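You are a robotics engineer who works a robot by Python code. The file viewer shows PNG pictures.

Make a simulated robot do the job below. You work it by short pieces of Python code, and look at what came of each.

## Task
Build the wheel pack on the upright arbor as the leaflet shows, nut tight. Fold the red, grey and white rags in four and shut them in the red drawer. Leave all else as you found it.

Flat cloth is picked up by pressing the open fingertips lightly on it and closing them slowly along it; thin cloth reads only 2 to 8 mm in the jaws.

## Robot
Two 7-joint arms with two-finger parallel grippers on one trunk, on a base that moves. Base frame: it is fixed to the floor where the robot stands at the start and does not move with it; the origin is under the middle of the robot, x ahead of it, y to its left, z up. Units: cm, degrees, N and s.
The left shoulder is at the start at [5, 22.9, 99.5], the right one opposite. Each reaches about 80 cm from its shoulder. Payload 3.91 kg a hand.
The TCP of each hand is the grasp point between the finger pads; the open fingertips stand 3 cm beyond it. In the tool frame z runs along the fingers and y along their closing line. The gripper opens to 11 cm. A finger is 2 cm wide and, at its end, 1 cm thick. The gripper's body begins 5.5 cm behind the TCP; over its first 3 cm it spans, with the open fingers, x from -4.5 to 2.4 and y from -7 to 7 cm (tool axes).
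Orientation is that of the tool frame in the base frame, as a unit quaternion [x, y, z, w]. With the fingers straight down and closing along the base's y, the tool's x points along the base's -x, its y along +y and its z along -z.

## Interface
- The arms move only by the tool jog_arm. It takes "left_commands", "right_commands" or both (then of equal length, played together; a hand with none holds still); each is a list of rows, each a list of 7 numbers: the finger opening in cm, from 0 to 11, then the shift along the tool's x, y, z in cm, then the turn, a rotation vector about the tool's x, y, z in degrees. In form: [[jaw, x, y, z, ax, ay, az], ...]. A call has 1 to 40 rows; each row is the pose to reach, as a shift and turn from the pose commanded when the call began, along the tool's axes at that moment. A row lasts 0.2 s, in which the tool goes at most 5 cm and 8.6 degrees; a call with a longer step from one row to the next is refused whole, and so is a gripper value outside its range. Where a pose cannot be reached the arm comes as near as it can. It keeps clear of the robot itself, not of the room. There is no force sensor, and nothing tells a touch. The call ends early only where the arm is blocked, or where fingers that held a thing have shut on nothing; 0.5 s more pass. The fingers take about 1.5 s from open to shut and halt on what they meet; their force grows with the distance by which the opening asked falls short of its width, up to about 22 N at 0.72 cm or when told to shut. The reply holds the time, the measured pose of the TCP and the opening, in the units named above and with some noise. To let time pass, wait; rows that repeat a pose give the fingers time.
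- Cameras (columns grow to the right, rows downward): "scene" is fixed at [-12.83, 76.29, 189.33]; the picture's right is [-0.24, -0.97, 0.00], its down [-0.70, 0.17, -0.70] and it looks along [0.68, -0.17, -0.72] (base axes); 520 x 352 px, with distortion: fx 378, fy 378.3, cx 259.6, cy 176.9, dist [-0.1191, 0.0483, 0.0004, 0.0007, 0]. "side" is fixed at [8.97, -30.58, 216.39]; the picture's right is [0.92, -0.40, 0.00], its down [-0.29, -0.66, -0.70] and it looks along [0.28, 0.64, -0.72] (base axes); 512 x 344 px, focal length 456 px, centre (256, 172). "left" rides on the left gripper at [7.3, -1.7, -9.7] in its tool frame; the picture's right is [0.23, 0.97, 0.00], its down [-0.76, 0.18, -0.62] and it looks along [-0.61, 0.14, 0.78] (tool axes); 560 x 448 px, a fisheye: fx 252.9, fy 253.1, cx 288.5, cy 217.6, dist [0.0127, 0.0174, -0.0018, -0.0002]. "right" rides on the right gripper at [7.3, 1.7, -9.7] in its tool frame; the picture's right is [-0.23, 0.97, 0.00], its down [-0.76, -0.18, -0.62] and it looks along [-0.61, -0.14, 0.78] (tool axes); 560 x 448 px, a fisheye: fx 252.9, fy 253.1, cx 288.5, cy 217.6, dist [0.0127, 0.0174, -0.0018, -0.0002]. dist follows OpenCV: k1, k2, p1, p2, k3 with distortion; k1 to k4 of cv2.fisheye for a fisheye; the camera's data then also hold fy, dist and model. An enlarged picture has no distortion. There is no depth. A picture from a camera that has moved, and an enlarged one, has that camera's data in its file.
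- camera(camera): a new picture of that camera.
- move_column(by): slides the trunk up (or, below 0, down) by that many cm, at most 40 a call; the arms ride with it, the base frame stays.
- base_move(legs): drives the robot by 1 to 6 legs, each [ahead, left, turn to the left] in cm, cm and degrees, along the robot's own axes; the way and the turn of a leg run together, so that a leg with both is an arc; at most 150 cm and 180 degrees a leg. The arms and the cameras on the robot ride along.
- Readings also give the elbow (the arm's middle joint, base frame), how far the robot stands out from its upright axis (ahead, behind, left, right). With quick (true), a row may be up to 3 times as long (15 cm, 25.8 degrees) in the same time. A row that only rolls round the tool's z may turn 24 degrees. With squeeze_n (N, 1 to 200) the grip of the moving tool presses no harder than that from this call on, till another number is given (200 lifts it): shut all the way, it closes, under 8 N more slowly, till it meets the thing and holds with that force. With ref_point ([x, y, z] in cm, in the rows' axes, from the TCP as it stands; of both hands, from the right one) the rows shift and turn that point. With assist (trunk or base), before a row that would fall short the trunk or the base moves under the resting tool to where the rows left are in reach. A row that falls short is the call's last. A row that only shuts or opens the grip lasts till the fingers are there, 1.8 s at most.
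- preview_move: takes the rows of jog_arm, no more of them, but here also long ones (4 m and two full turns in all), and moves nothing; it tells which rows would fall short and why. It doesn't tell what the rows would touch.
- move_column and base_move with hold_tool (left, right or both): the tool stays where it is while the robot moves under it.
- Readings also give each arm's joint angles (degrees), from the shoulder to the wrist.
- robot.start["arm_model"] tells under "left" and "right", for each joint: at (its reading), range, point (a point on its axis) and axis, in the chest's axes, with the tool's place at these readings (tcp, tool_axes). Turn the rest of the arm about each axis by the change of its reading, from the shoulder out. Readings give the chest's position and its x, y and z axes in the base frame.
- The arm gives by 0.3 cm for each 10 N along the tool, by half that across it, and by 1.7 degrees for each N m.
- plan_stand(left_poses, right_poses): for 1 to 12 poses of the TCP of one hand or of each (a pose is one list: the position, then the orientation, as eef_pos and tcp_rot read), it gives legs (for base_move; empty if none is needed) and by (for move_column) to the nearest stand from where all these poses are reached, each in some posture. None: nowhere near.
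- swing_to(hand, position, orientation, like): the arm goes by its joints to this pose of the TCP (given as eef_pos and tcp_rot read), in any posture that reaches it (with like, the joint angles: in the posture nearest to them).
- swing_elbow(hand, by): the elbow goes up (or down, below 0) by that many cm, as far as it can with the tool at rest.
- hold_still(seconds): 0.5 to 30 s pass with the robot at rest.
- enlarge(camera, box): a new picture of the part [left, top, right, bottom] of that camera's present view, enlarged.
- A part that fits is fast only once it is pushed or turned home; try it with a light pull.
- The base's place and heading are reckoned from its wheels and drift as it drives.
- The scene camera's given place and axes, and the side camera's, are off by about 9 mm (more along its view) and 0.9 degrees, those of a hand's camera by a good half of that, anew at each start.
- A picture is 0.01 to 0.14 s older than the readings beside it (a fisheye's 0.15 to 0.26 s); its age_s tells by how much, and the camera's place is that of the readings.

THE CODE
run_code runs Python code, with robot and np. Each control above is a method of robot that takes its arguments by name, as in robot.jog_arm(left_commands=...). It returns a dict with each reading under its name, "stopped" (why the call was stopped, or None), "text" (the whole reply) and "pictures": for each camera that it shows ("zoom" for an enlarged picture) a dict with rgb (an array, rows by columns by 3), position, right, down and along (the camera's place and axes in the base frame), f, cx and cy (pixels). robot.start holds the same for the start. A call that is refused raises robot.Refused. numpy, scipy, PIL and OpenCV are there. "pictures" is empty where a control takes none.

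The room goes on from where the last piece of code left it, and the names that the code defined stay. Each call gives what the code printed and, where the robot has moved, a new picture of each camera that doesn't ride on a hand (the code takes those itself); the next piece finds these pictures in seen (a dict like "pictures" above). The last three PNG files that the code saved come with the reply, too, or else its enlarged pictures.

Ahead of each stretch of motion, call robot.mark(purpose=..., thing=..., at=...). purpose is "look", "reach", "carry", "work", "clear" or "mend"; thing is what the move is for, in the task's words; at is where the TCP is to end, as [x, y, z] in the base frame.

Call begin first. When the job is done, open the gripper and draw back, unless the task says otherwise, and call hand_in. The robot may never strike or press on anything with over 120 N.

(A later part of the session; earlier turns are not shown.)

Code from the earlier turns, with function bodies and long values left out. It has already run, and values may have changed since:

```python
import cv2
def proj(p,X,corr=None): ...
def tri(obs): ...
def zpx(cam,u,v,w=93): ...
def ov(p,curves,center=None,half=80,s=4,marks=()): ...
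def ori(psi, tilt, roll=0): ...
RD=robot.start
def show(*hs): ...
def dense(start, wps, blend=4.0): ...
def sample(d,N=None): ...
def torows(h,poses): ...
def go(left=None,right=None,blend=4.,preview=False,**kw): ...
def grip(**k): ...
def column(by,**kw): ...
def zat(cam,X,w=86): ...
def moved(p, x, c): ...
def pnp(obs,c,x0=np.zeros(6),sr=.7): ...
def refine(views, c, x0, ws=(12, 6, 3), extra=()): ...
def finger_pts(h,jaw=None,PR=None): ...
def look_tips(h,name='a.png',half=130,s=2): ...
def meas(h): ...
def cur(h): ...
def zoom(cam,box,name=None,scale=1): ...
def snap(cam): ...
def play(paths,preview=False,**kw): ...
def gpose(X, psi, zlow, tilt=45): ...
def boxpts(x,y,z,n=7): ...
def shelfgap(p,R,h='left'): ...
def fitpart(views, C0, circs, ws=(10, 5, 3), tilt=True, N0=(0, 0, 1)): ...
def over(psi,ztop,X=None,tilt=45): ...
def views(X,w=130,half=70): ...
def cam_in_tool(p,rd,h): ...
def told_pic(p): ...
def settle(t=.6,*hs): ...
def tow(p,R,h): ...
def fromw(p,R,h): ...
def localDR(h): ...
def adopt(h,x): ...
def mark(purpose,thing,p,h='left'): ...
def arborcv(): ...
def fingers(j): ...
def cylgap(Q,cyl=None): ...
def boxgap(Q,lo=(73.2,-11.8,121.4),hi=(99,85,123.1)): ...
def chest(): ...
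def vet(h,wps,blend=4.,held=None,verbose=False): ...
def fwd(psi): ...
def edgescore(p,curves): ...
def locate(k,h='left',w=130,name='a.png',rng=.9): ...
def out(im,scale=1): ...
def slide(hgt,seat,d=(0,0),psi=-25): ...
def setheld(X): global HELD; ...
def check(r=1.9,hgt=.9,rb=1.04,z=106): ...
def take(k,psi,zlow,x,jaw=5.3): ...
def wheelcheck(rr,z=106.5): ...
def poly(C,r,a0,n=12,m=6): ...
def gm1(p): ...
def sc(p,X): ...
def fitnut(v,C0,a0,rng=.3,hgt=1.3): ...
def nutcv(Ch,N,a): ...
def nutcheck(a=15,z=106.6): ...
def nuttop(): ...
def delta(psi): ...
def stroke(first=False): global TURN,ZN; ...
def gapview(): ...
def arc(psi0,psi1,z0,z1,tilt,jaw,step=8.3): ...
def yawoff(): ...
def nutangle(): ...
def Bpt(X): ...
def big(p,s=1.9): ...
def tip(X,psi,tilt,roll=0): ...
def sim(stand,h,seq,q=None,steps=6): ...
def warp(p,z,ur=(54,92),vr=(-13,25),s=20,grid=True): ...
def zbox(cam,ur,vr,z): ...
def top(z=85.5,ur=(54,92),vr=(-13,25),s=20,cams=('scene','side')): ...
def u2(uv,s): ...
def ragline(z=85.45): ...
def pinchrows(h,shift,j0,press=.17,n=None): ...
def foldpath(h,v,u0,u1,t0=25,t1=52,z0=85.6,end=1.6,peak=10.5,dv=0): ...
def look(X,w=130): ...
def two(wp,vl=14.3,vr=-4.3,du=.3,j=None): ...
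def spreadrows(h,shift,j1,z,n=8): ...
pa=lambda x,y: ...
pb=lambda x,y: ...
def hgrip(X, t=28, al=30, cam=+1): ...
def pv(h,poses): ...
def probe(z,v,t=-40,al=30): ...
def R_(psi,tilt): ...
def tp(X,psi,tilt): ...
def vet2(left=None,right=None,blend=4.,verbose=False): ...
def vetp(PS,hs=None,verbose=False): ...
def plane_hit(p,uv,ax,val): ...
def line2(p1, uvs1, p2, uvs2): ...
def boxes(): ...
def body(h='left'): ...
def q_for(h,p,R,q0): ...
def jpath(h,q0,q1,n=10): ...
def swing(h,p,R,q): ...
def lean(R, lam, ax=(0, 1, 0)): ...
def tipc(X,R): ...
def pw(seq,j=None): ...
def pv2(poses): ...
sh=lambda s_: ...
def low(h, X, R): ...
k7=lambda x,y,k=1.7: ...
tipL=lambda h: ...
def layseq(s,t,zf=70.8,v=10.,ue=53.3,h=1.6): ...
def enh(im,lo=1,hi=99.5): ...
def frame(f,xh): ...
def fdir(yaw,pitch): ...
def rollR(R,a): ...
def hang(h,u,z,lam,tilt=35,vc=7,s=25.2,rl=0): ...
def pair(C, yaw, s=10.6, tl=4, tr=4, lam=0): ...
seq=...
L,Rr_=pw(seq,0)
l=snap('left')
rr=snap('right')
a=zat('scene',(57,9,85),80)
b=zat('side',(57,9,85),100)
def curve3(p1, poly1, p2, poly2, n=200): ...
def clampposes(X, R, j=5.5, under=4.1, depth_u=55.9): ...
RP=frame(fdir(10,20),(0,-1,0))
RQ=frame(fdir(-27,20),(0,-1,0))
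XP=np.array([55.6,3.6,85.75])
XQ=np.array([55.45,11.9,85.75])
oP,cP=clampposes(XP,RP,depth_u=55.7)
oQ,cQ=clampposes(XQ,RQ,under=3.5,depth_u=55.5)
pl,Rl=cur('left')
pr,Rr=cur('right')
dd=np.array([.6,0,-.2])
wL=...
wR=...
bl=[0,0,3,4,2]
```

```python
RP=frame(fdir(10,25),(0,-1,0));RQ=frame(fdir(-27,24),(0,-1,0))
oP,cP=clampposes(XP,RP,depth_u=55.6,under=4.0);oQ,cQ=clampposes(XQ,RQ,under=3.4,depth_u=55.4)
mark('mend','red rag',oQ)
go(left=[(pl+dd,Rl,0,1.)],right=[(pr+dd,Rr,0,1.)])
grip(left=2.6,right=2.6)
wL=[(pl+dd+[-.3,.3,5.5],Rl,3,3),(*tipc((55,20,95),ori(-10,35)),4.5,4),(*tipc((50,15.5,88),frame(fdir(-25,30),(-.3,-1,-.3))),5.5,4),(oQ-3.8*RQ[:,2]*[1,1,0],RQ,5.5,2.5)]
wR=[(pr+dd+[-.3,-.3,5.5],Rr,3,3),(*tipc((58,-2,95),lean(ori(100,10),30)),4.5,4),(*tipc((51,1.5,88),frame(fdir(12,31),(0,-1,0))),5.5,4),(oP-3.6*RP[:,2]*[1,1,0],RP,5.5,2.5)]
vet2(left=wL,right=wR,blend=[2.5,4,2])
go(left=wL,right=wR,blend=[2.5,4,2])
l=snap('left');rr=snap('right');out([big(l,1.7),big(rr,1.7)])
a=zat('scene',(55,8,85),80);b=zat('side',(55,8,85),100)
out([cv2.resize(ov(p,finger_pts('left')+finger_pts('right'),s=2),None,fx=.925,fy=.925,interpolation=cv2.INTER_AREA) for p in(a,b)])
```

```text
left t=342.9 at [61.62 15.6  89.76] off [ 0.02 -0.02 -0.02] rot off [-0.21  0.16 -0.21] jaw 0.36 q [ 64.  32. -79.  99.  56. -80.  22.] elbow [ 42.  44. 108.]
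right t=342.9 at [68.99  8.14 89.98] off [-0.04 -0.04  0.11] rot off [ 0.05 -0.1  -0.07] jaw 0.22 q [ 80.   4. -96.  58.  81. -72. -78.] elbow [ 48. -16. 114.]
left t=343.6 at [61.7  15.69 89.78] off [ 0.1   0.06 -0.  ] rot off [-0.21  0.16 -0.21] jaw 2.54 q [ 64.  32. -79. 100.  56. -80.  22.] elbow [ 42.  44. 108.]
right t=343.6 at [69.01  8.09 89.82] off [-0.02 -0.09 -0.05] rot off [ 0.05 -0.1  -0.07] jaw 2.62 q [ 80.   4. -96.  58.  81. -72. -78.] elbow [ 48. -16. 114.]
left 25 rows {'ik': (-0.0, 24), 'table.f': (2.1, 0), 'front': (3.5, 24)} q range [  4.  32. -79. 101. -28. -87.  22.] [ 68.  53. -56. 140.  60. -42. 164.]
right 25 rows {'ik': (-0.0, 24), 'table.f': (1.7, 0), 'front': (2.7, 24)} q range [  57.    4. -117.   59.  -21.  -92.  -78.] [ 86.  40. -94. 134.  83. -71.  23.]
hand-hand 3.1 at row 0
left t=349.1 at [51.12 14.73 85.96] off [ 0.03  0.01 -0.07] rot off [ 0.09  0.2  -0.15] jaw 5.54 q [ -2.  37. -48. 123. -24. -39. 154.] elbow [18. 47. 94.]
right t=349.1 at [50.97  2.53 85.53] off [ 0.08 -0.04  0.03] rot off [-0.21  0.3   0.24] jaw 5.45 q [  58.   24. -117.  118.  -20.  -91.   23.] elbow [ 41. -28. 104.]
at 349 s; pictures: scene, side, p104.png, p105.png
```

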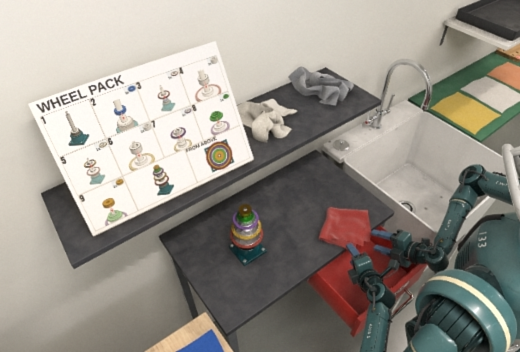

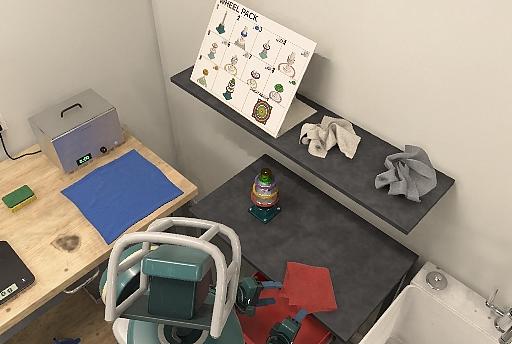

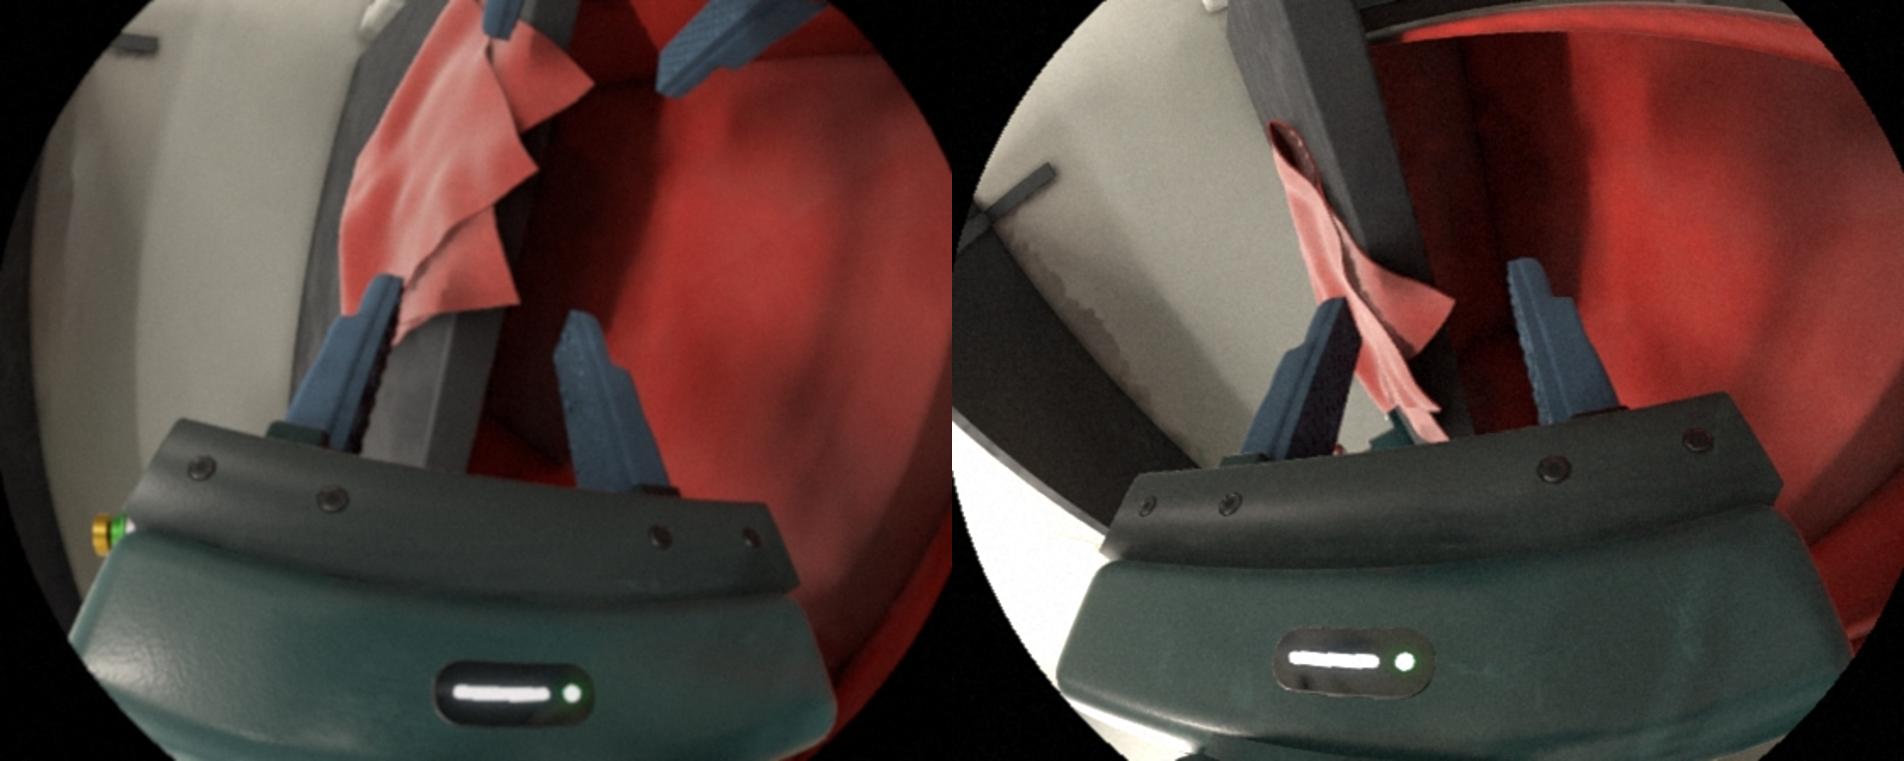

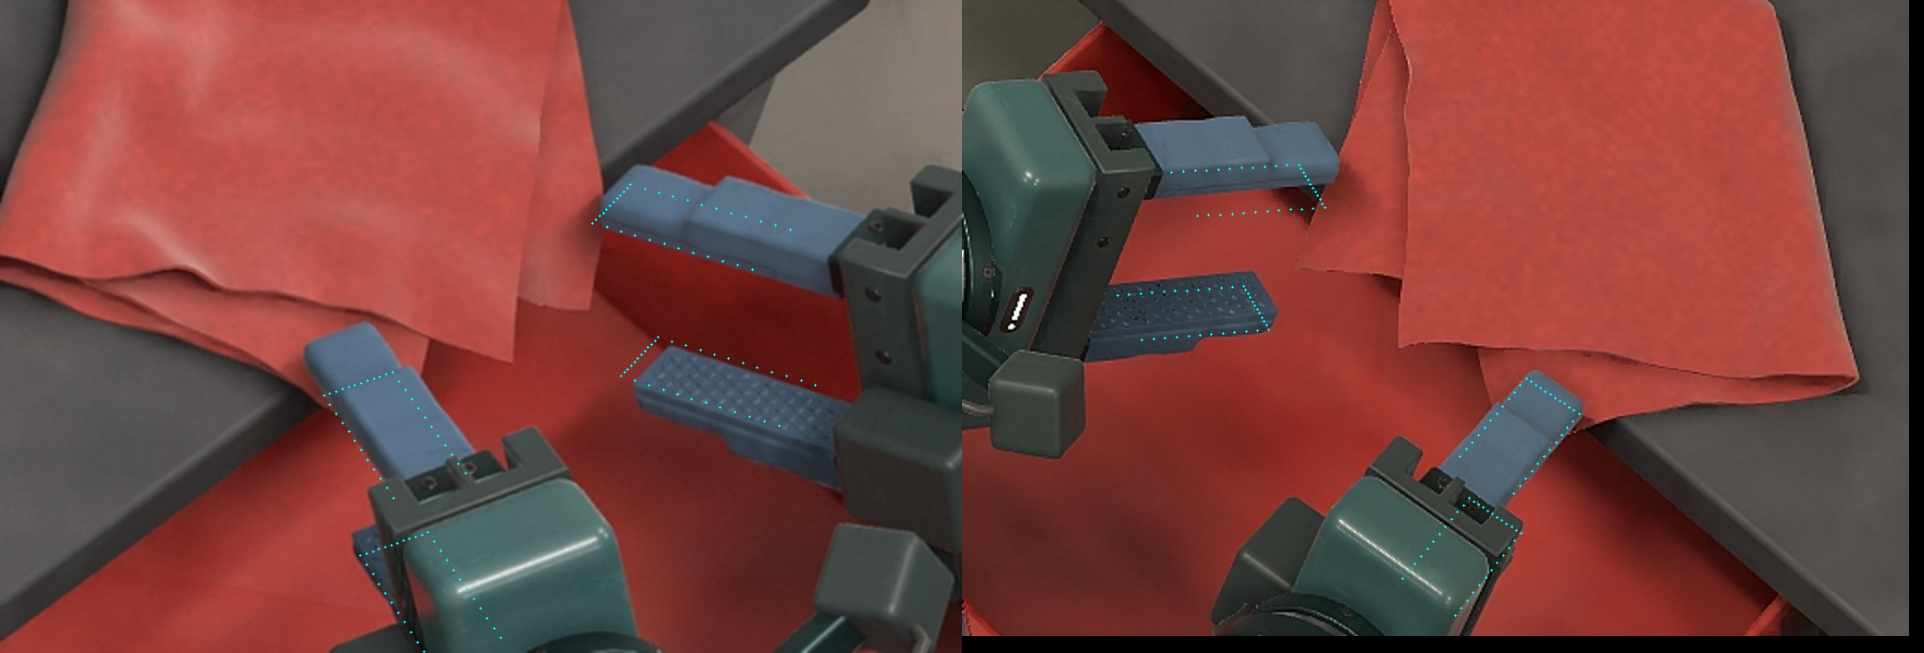

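```python
from scipy.optimize import least_squares
def res(x):
    Q,O,P,dl,dr=x.reshape(5,3);r=[]
    for p,X,uv in((a,O,pa(513,362)),(a,P,pa(589,310)),(b,Q,pb(1298,268)),(b,O,pb(1399,346))): r+=list((proj(p,X)[0]-uv)/1.)
    for p,X,uv,d in((l,Q,k7(519,304),dl),(l,O,k7(538,170),dl),(l,P,k7(594,83),dl),(rr,P,k7(502,300),dr),(rr,O,k7(1440-952,409),dr)): r+=list((proj(p,X-d)[0]-uv)/1.5)
    pl_,Rl_=meas('left');pr_,Rr2=meas('right');jl=RD['left_opening']/2;jr=RD['right_opening']/2
    f=lambda p,R,c:p+R@np.array(c)
    sl=-np.sign(Rl_[2,1]);sr=-np.sign(Rr2[2,1])
    r+=list((proj(b,f(pl_,Rl_,(0,sl*jl,3))+dl)[0]-pb(1267,291))/2.5)
    r+=list((proj(a,f(pr_,Rr2,(0,sr*jr,3))+dr)[0]-pa(651,365))/2.5)
    r+=list(dl/.8)+list(dr/.8)+[(Q[2]-84.3)/.5,(P[2]-83.4)/.5]
    return r
sol=least_squares(res,np.r_[53.6,12.6,84.2,53.7,8.2,85,54,3.7,83.3,np.zeros(6)]);print(sol.x.reshape(5,3),np.round(sol.fun,1))
```

```text
[[53.36 12.64 84.65]
 [53.41  8.19 85.04]
 [54.    3.73 82.96]
 [ 0.56 -0.04  0.82]
 [-0.28 -0.28 -0.3 ]] [ 0.1  0.5  0.3  0.3 -0.  -0.3  0.5  0.2  0.4 -0.2 -0.4  0.4 -1.   0.   0.2 -0.2 -0.4  0.1  0.3 -1.3  0.  -0.3  0.7 -0.   1.  -0.3 -0.3 -0.4  0.7 -0.9]
at 349 s; pictures: none, as the robot has not moved
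```

```python
adopt('left',[.55,0,.6]);adopt('right',[-.3,-.3,-.3])
XP=np.array([55.5,3.8,85.8]);XQ=np.array([55.4,12.0,85.75])
oP,cP=clampposes(XP,RP,depth_u=55.6,under=4.2);oQ,cQ=clampposes(XQ,RQ,under=3.2,depth_u=55.3)
vet2(left=[(oQ,RQ,5.5,1.6),(cQ,RQ,0,1)],right=[(oP,RP,5.5,1.6),(cP,RP,0,1)],blend=0)
go(left=[(oQ,RQ,5.5,1.6)],right=[(oP,RP,5.5,1.6)])
n=7
def closerows(o_,c_,R,j0,n=7): return [(o_+(c_-o_)*k/n,R,j0*(1-k/n)) for k in range(1,n+1)]+[(c_,R,0)]
play({'left':closerows(oQ,cQ,RQ,5.5),'right':closerows(oP,cP,RP,5.5)});show('left','right')
z1=zpx('left',280,170,200);z2=zpx('right',280,170,200);out([big(z1,1.7),big(z2,1.7)])
a=zat('scene',(55,8,85),80);b=zat('side',(55,8,85),100);out([big(a,1.85),big(b,1.85)])
```

```text
left 5 rows {'ik': (-0.0, 4), 'table.f': (0.9, 4)} q range [ -1.  34. -49. 119. -24. -41. 152.] [  2.  36. -48. 122. -22. -39. 154.]
right 5 rows {'ik': (-0.0, 4), 'table.f': (0.7, 3), 'front': (2.8, 0)} q range [  58.   23. -117.  114.  -20.  -90.   21.] [  61.   24. -114.  118.  -17.  -86.   23.]
hand-hand 2.7 at row 4
left t=350.2 at [54.15 13.23 86.23] off [ 0.06 -0.02  0.  ] rot off [ 0.3   0.11 -0.2 ] jaw 5.54 q [  1.  32. -47. 118. -20. -39. 149.] elbow [19. 45. 93.]
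right t=350.2 at [54.11  3.28 85.4 ] off [ 0.01 -0.05  0.05] rot off [-0.21  0.3   0.24] jaw 5.45 q [  60.   23. -114.  113.  -17.  -85.   22.] elbow [ 42. -27. 104.]
left t=352.0 at [53.03 13.23 86.99] off [ 0.07 -0.01  0.02] rot off [ 0.1  -0.23 -0.09] jaw 0.29 q [ -1.  33. -46. 121. -21. -40. 148.] elbow [18. 45. 93.]
right t=352.0 at [52.89  3.27 87.11] off [ 0.07 -0.06  0.04] rot off [-0.05  0.04  0.06] jaw 0.22 q [  61.   23. -114.  118.  -16.  -89.   21.] elbow [ 42. -27. 105.]
at 352 s; pictures: scene, side, p106.png, p107.png
```

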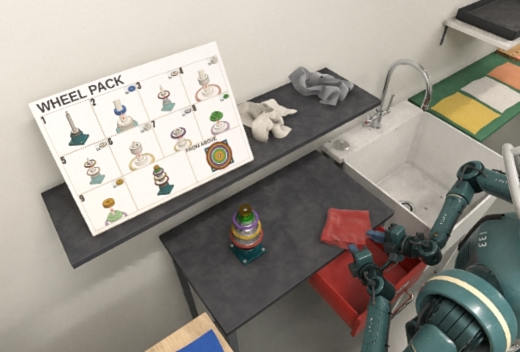

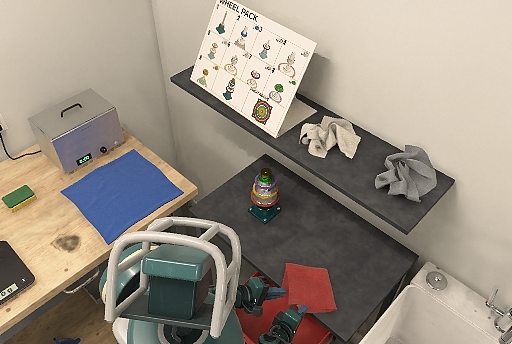

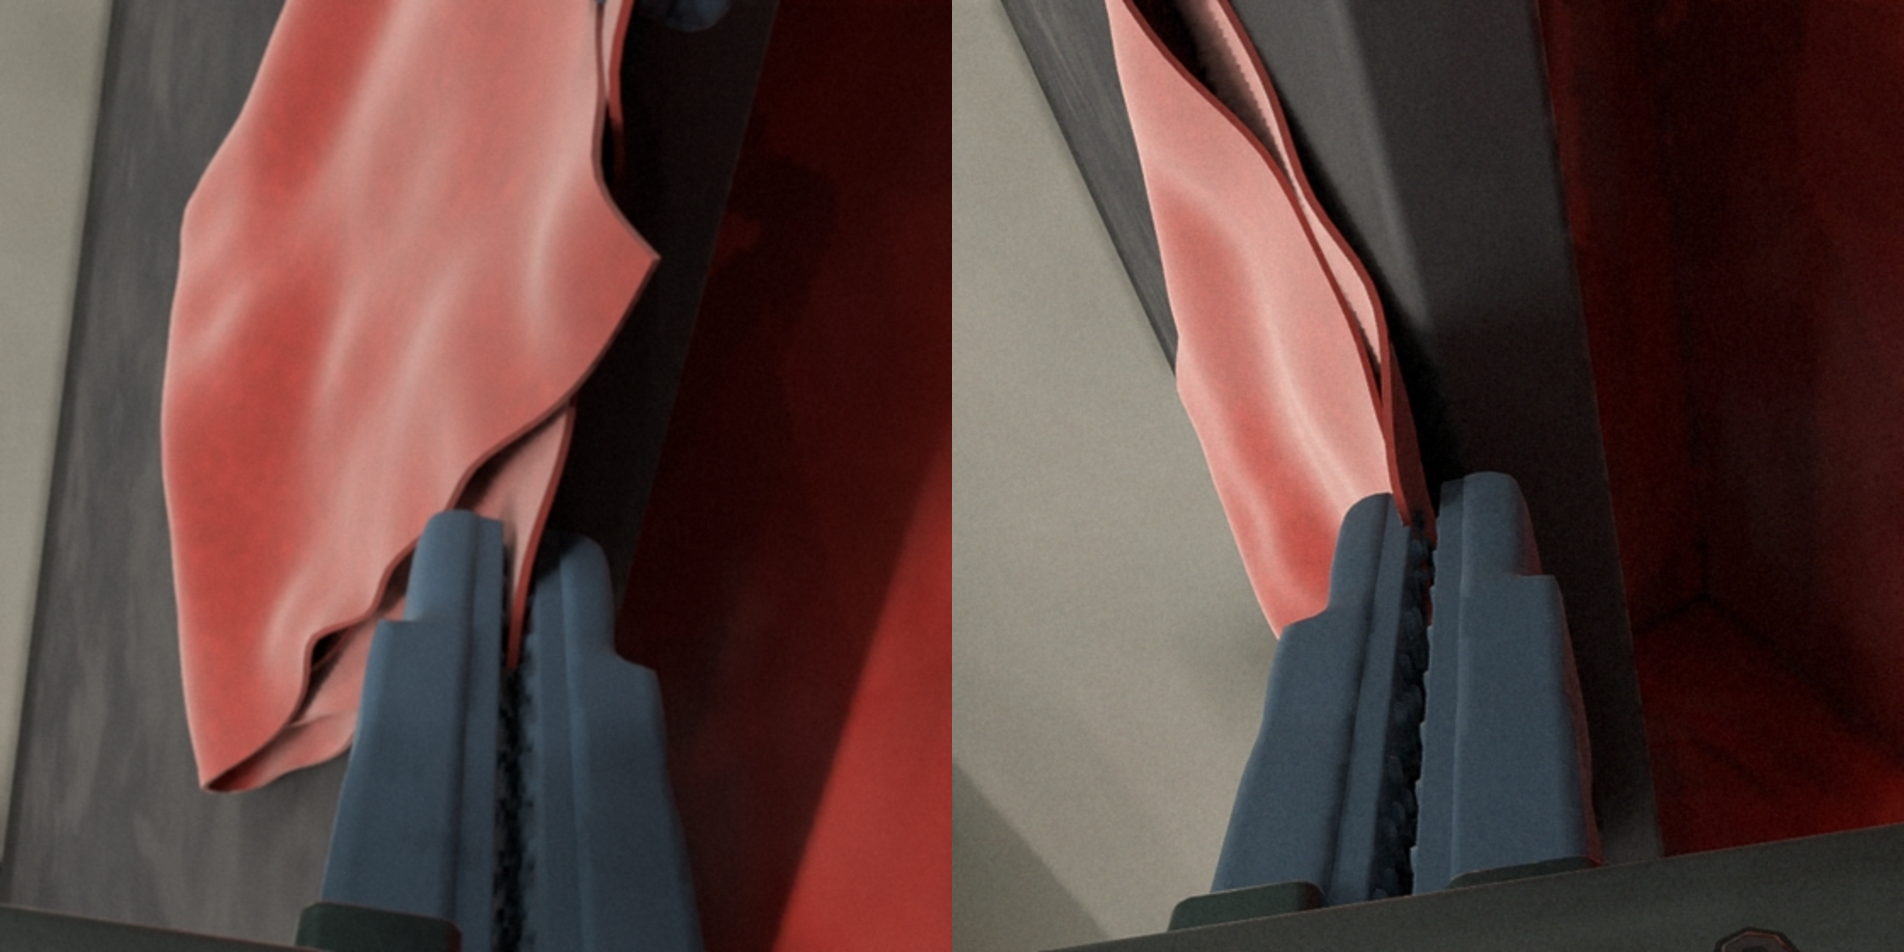

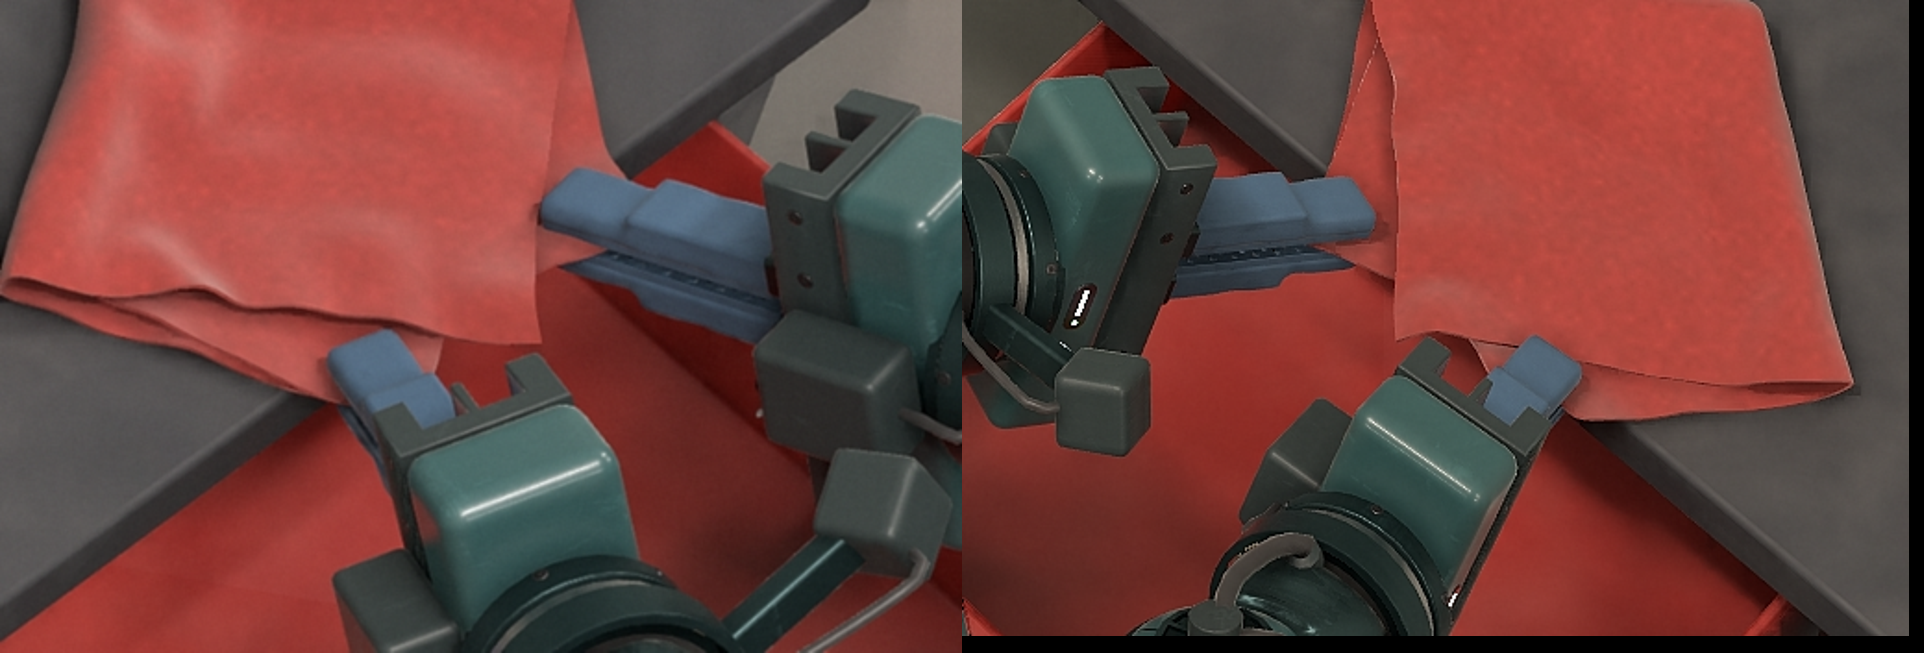

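```python
def hang2(u,z,lam,s=24.5,vc=7.5,tl=39,tr=40,rl=0,du=0,dz=0):
    return tipc((u+du/2,vc+s/2,z+dz/2),rollR(lean(ori(-90,tl),lam),rl)),tipc((u-du/2,vc-s/2,z-dz/2),lean(ori(90,tr),lam))
def hw(seq,j=None):
    L=[];Rr=[]
    for g,sp in seq: L.append((*g[0],j,sp));Rr.append((*g[1],j,sp))
    return L,Rr
seq=[(hang2(55,92,52,11,7.7,27,14,-172),2.5),(hang2(54,100,42,15.5,7.6,30,22,-115),3.5),(hang2(53,107,30,20.5,7.5,35,32,-55),3.5),(hang2(52,113,20,24.3,7.5,39,40,0),3.)]
L,Rr_=hw(seq,0)
vet2(left=L,right=Rr_,blend=3);go(left=L,right=Rr_,blend=3,preview=True)
```

```text
left 31 rows {'ik': (-0.0, 30), 'table.f': (1.4, 0)} q range [  1.  35. -59. 124. -16. -68. -33.] [ 72.  69. -47. 141. 102. -43. 147.]
right 31 rows {'ik': (-0.0, 30), 'table.f': (1.2, 0)} q range [  61.   23. -114.  118.  -16.  -89.  -33.] [ 99.  66. -80. 140. 107. -55.  21.]
hand-hand 3.2 at row 0
every row is in reach
at 352 s; pictures: scene, side
```

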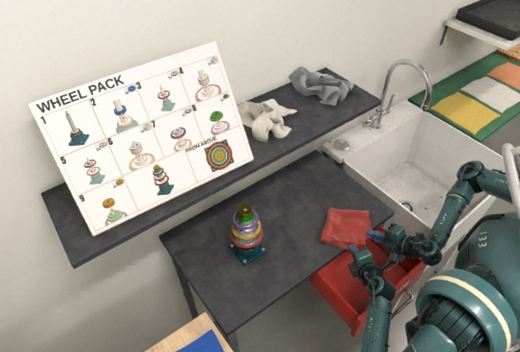

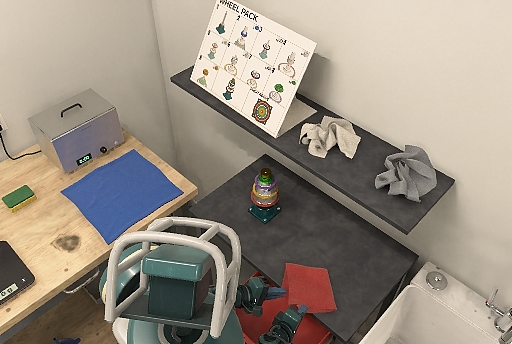

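```python
mark('mend','red rag',L[-1][0])
go(left=L,right=Rr_,blend=3)
l=snap('left');rr=snap('right');out([big(l,1.7),big(rr,1.7)])
a=zat('scene',(52,8,100),190);b=zat('side',(52,8,100),190);out([big(a,1.85),big(b,1.85)])
```

```text
left t=358.7 at [ 51.22  21.54 115.18] off [ 0.01  0.01 -0.01] rot off [ 0.   -0.03 -0.03] jaw 0.26 q [ 70.  67. -49. 131. 102. -69. -33.] elbow [ 30.  57. 117.]
right t=358.7 at [ 51.32  -6.56 115.22] off [0.11 0.02 0.06] rot off [ 0.1  -0.04 -0.01] jaw 0.19 q [ 99.  66. -80. 128. 107. -58. -33.] elbow [ 32. -44. 122.]
at 360 s; pictures: scene, side, p108.png, p109.png
```

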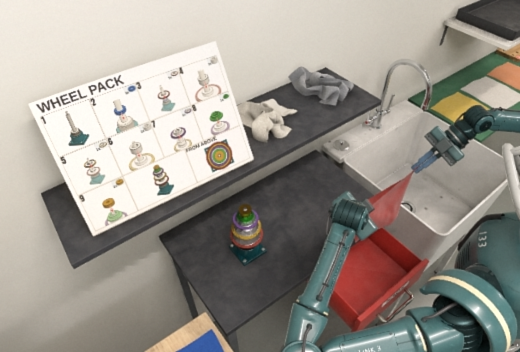

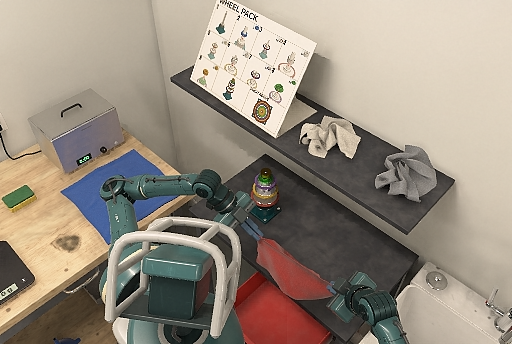

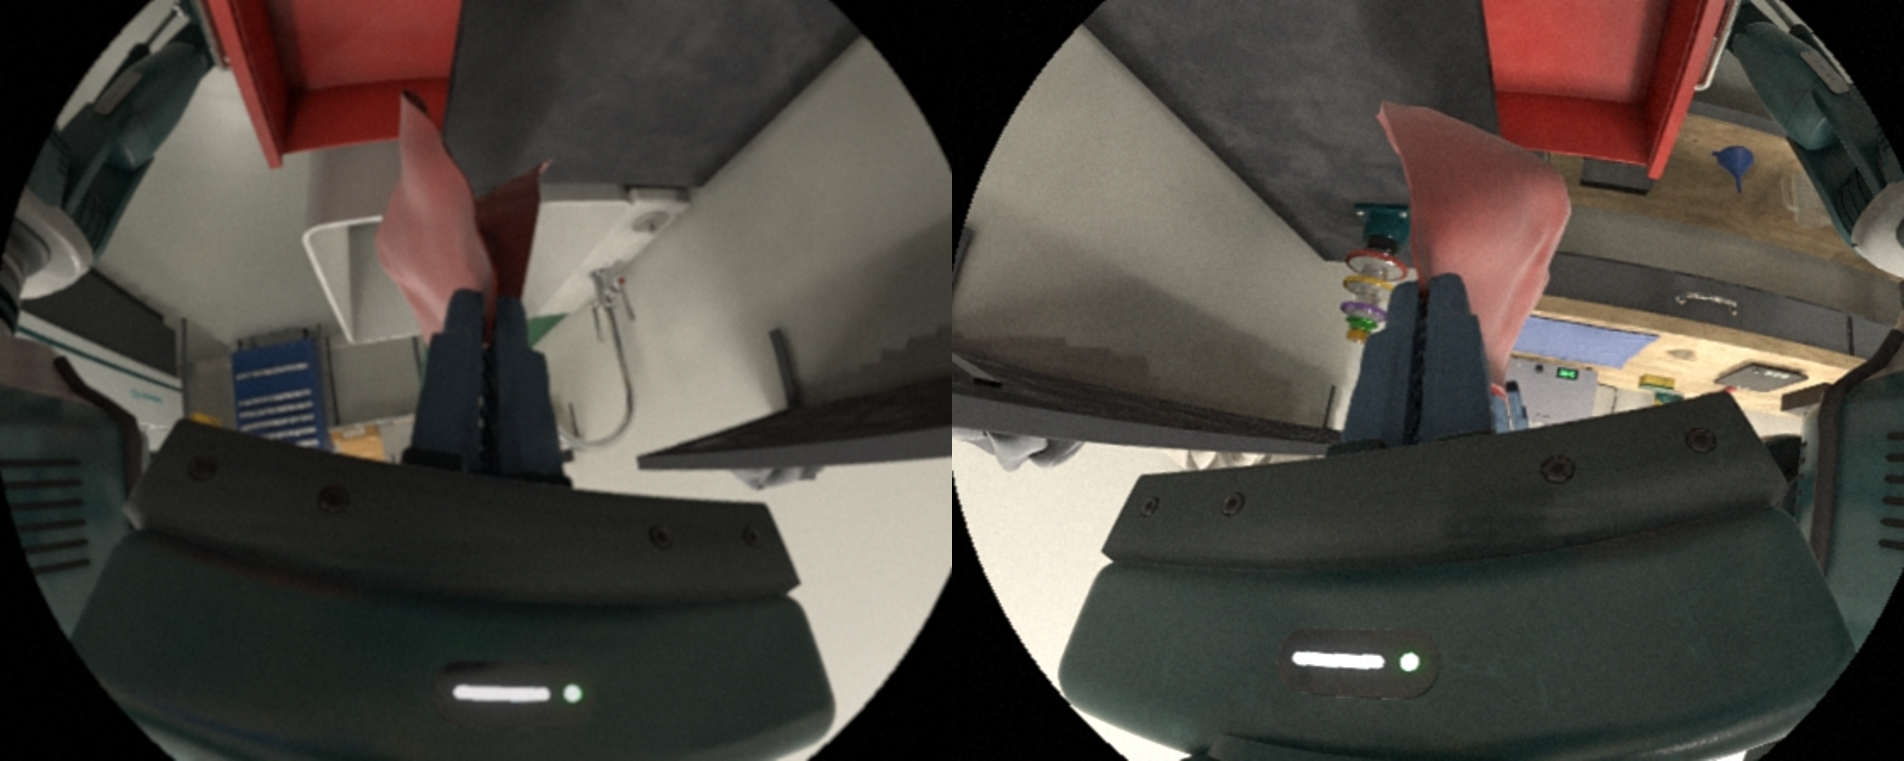

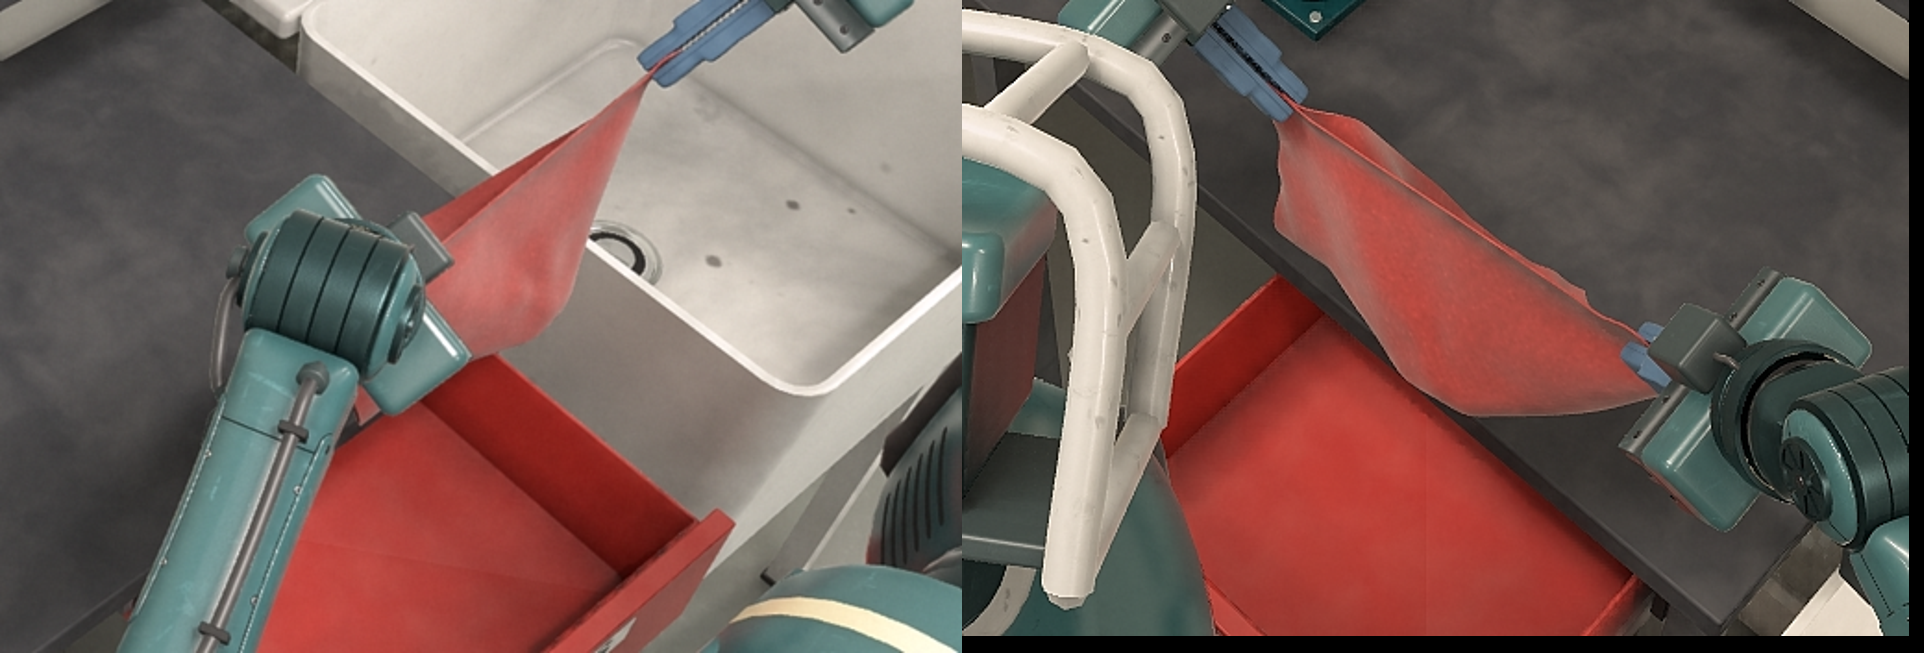

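```python
_boxes=boxes
def boxes():
    b=_boxes();b['sink']=((37,-60,60),(98,-14.5,87.3));return b
print(tri([(l,k7(550,160)),(rr,k7(430,102))]))
seq=[(hang2(48,108,15,24.7,6.5,38,38),3.),(hang2(48.5,102,15,24.8,5.5,36,36),3.),(hang2(57,98,22,24.8,5.3,30,30),2.5),(hang2(66,95,30,24.8,5.3,22,24),2.2),(hang2(75,94,36,24.8,5.3,16,20),1.8)]
L,Rr_=hw(seq,0)
L2,R2_=hw(seq+[(hang2(82,94,40,24.8,5.3,14,18),1.5)],0)
vet2(left=L2,right=R2_,blend=3);go(left=L2,right=R2_,blend=3,preview=True)
```

```text
(array([63.18,  5.15, 94.71]), array([1.01, 1.01]))
left 23 rows {'ik': (-0.0, 22)} q range [ 58.  28. -70.  73.  50. -68. -46.] [ 69.  70. -49. 139. 101. -53. -28.]
right 23 rows {'ik': (-0.0, 22)} q range [ 82.  32. -95.  71.  67. -58. -48.] [ 98.  72. -80. 136. 107. -38. -31.]
hand-hand 21.4 at row 22
every row is in reach
at 361 s; pictures: scene, side
```

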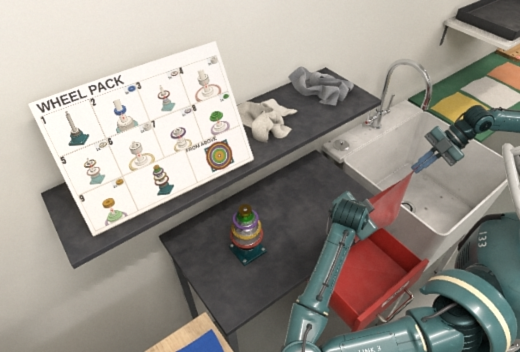

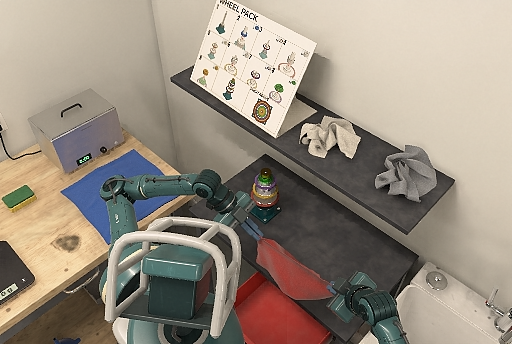

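```python
l=snap('left');rr=snap('right')
z1=zpx('left',270,120,230);z2=zpx('right',300,120,230)
X=np.array([63.18,5.15,94.71])
out([cv2.resize(ov(p,[],s=2,marks=[X]),None,fx=.85,fy=.85,interpolation=cv2.INTER_AREA) for p in(z1,z2)])
b=zat('side',(54,8,103),130);a=zat('scene',(54,6,100),130)
out([cv2.resize(ov(p,[],s=2,marks=[X]),None,fx=.925,fy=.925,interpolation=cv2.INTER_AREA) for p in(a,b)])
```

```text
at 361 s; pictures: p110.png, p111.png
```

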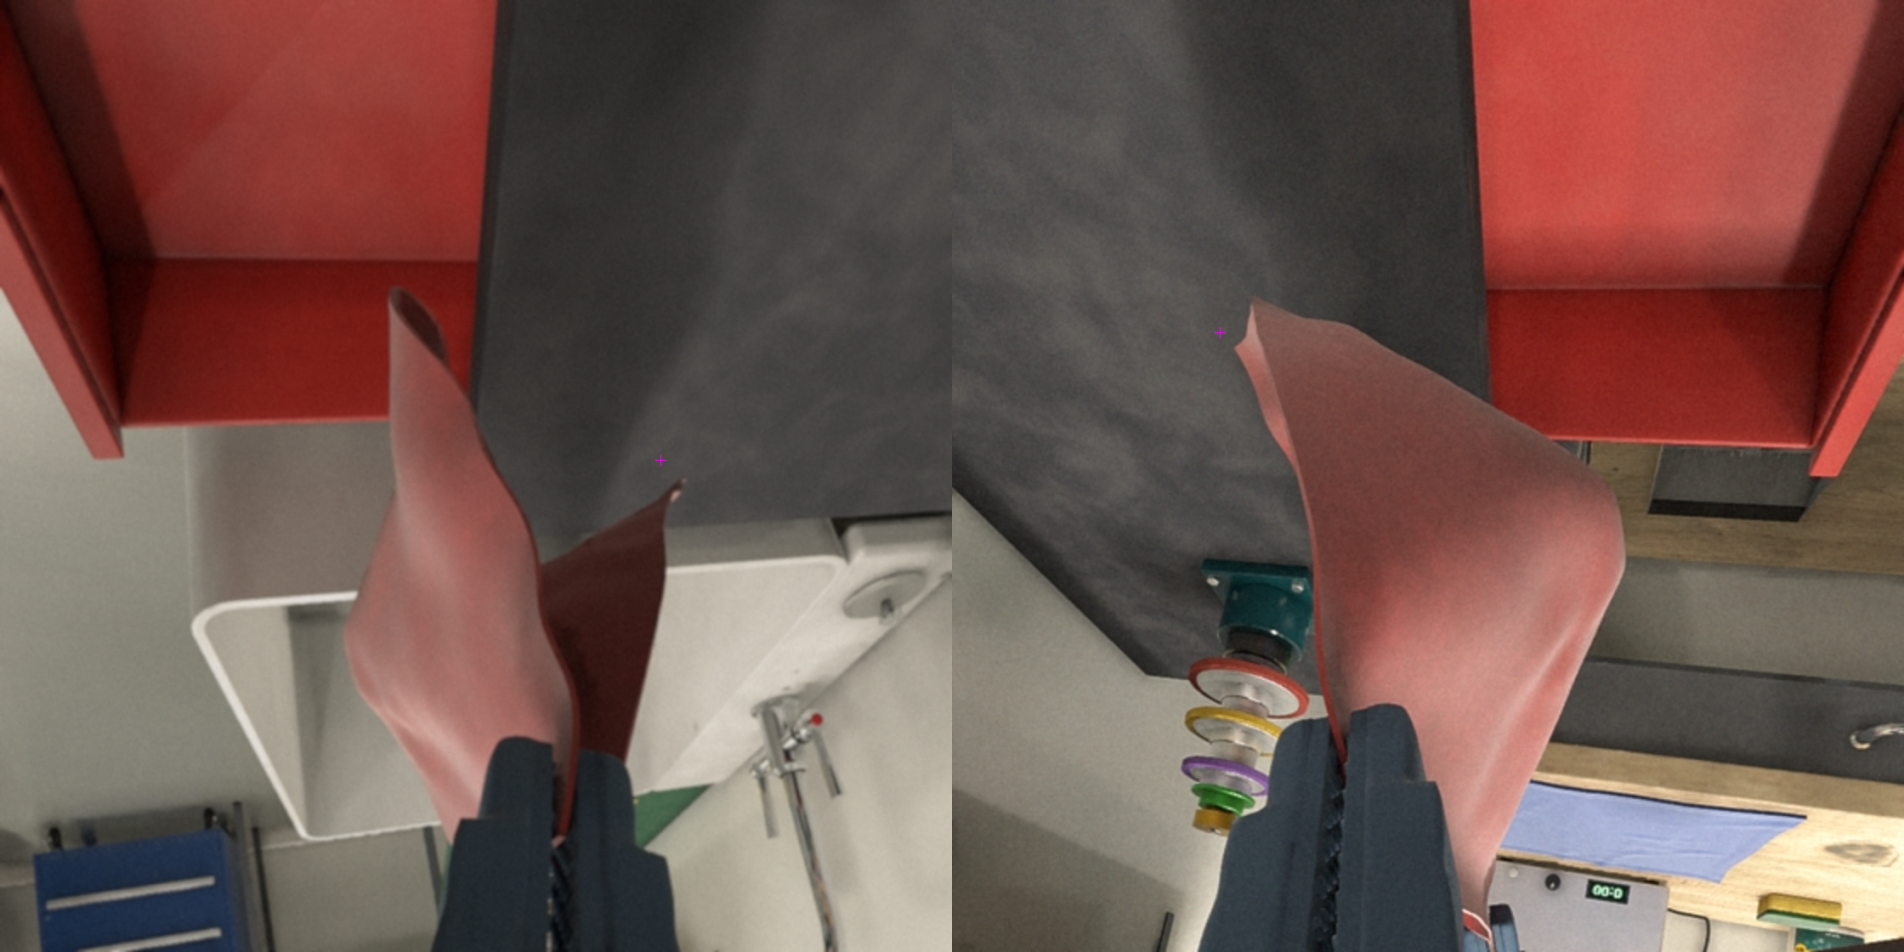

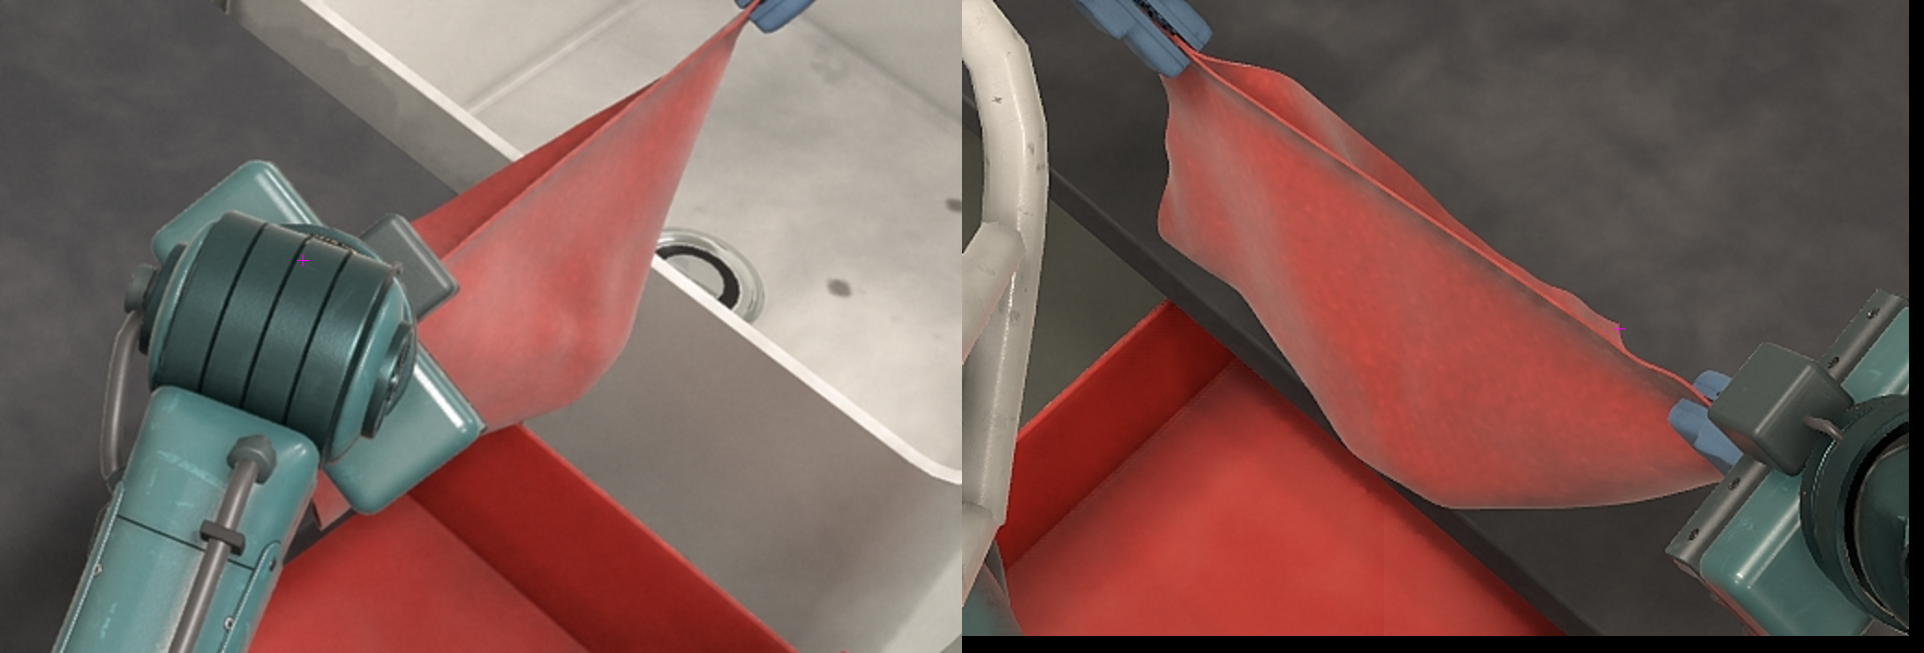

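```python
X=tipL('left')
z1=zpx('left',288,180,95);b=zat('side',X+[0,-1,-1],40);a=zat('scene',X+[0,-1,-3],60)
u_,v_=proj(rr,X)[0];z2=zpx('right',u_,v_,95)
out([big(z1,1.7),big(z2,1.7)]);out([big(a,1.85),big(b,1.85)])
```

```text
at 361 s; pictures: p112.png, p113.png
```

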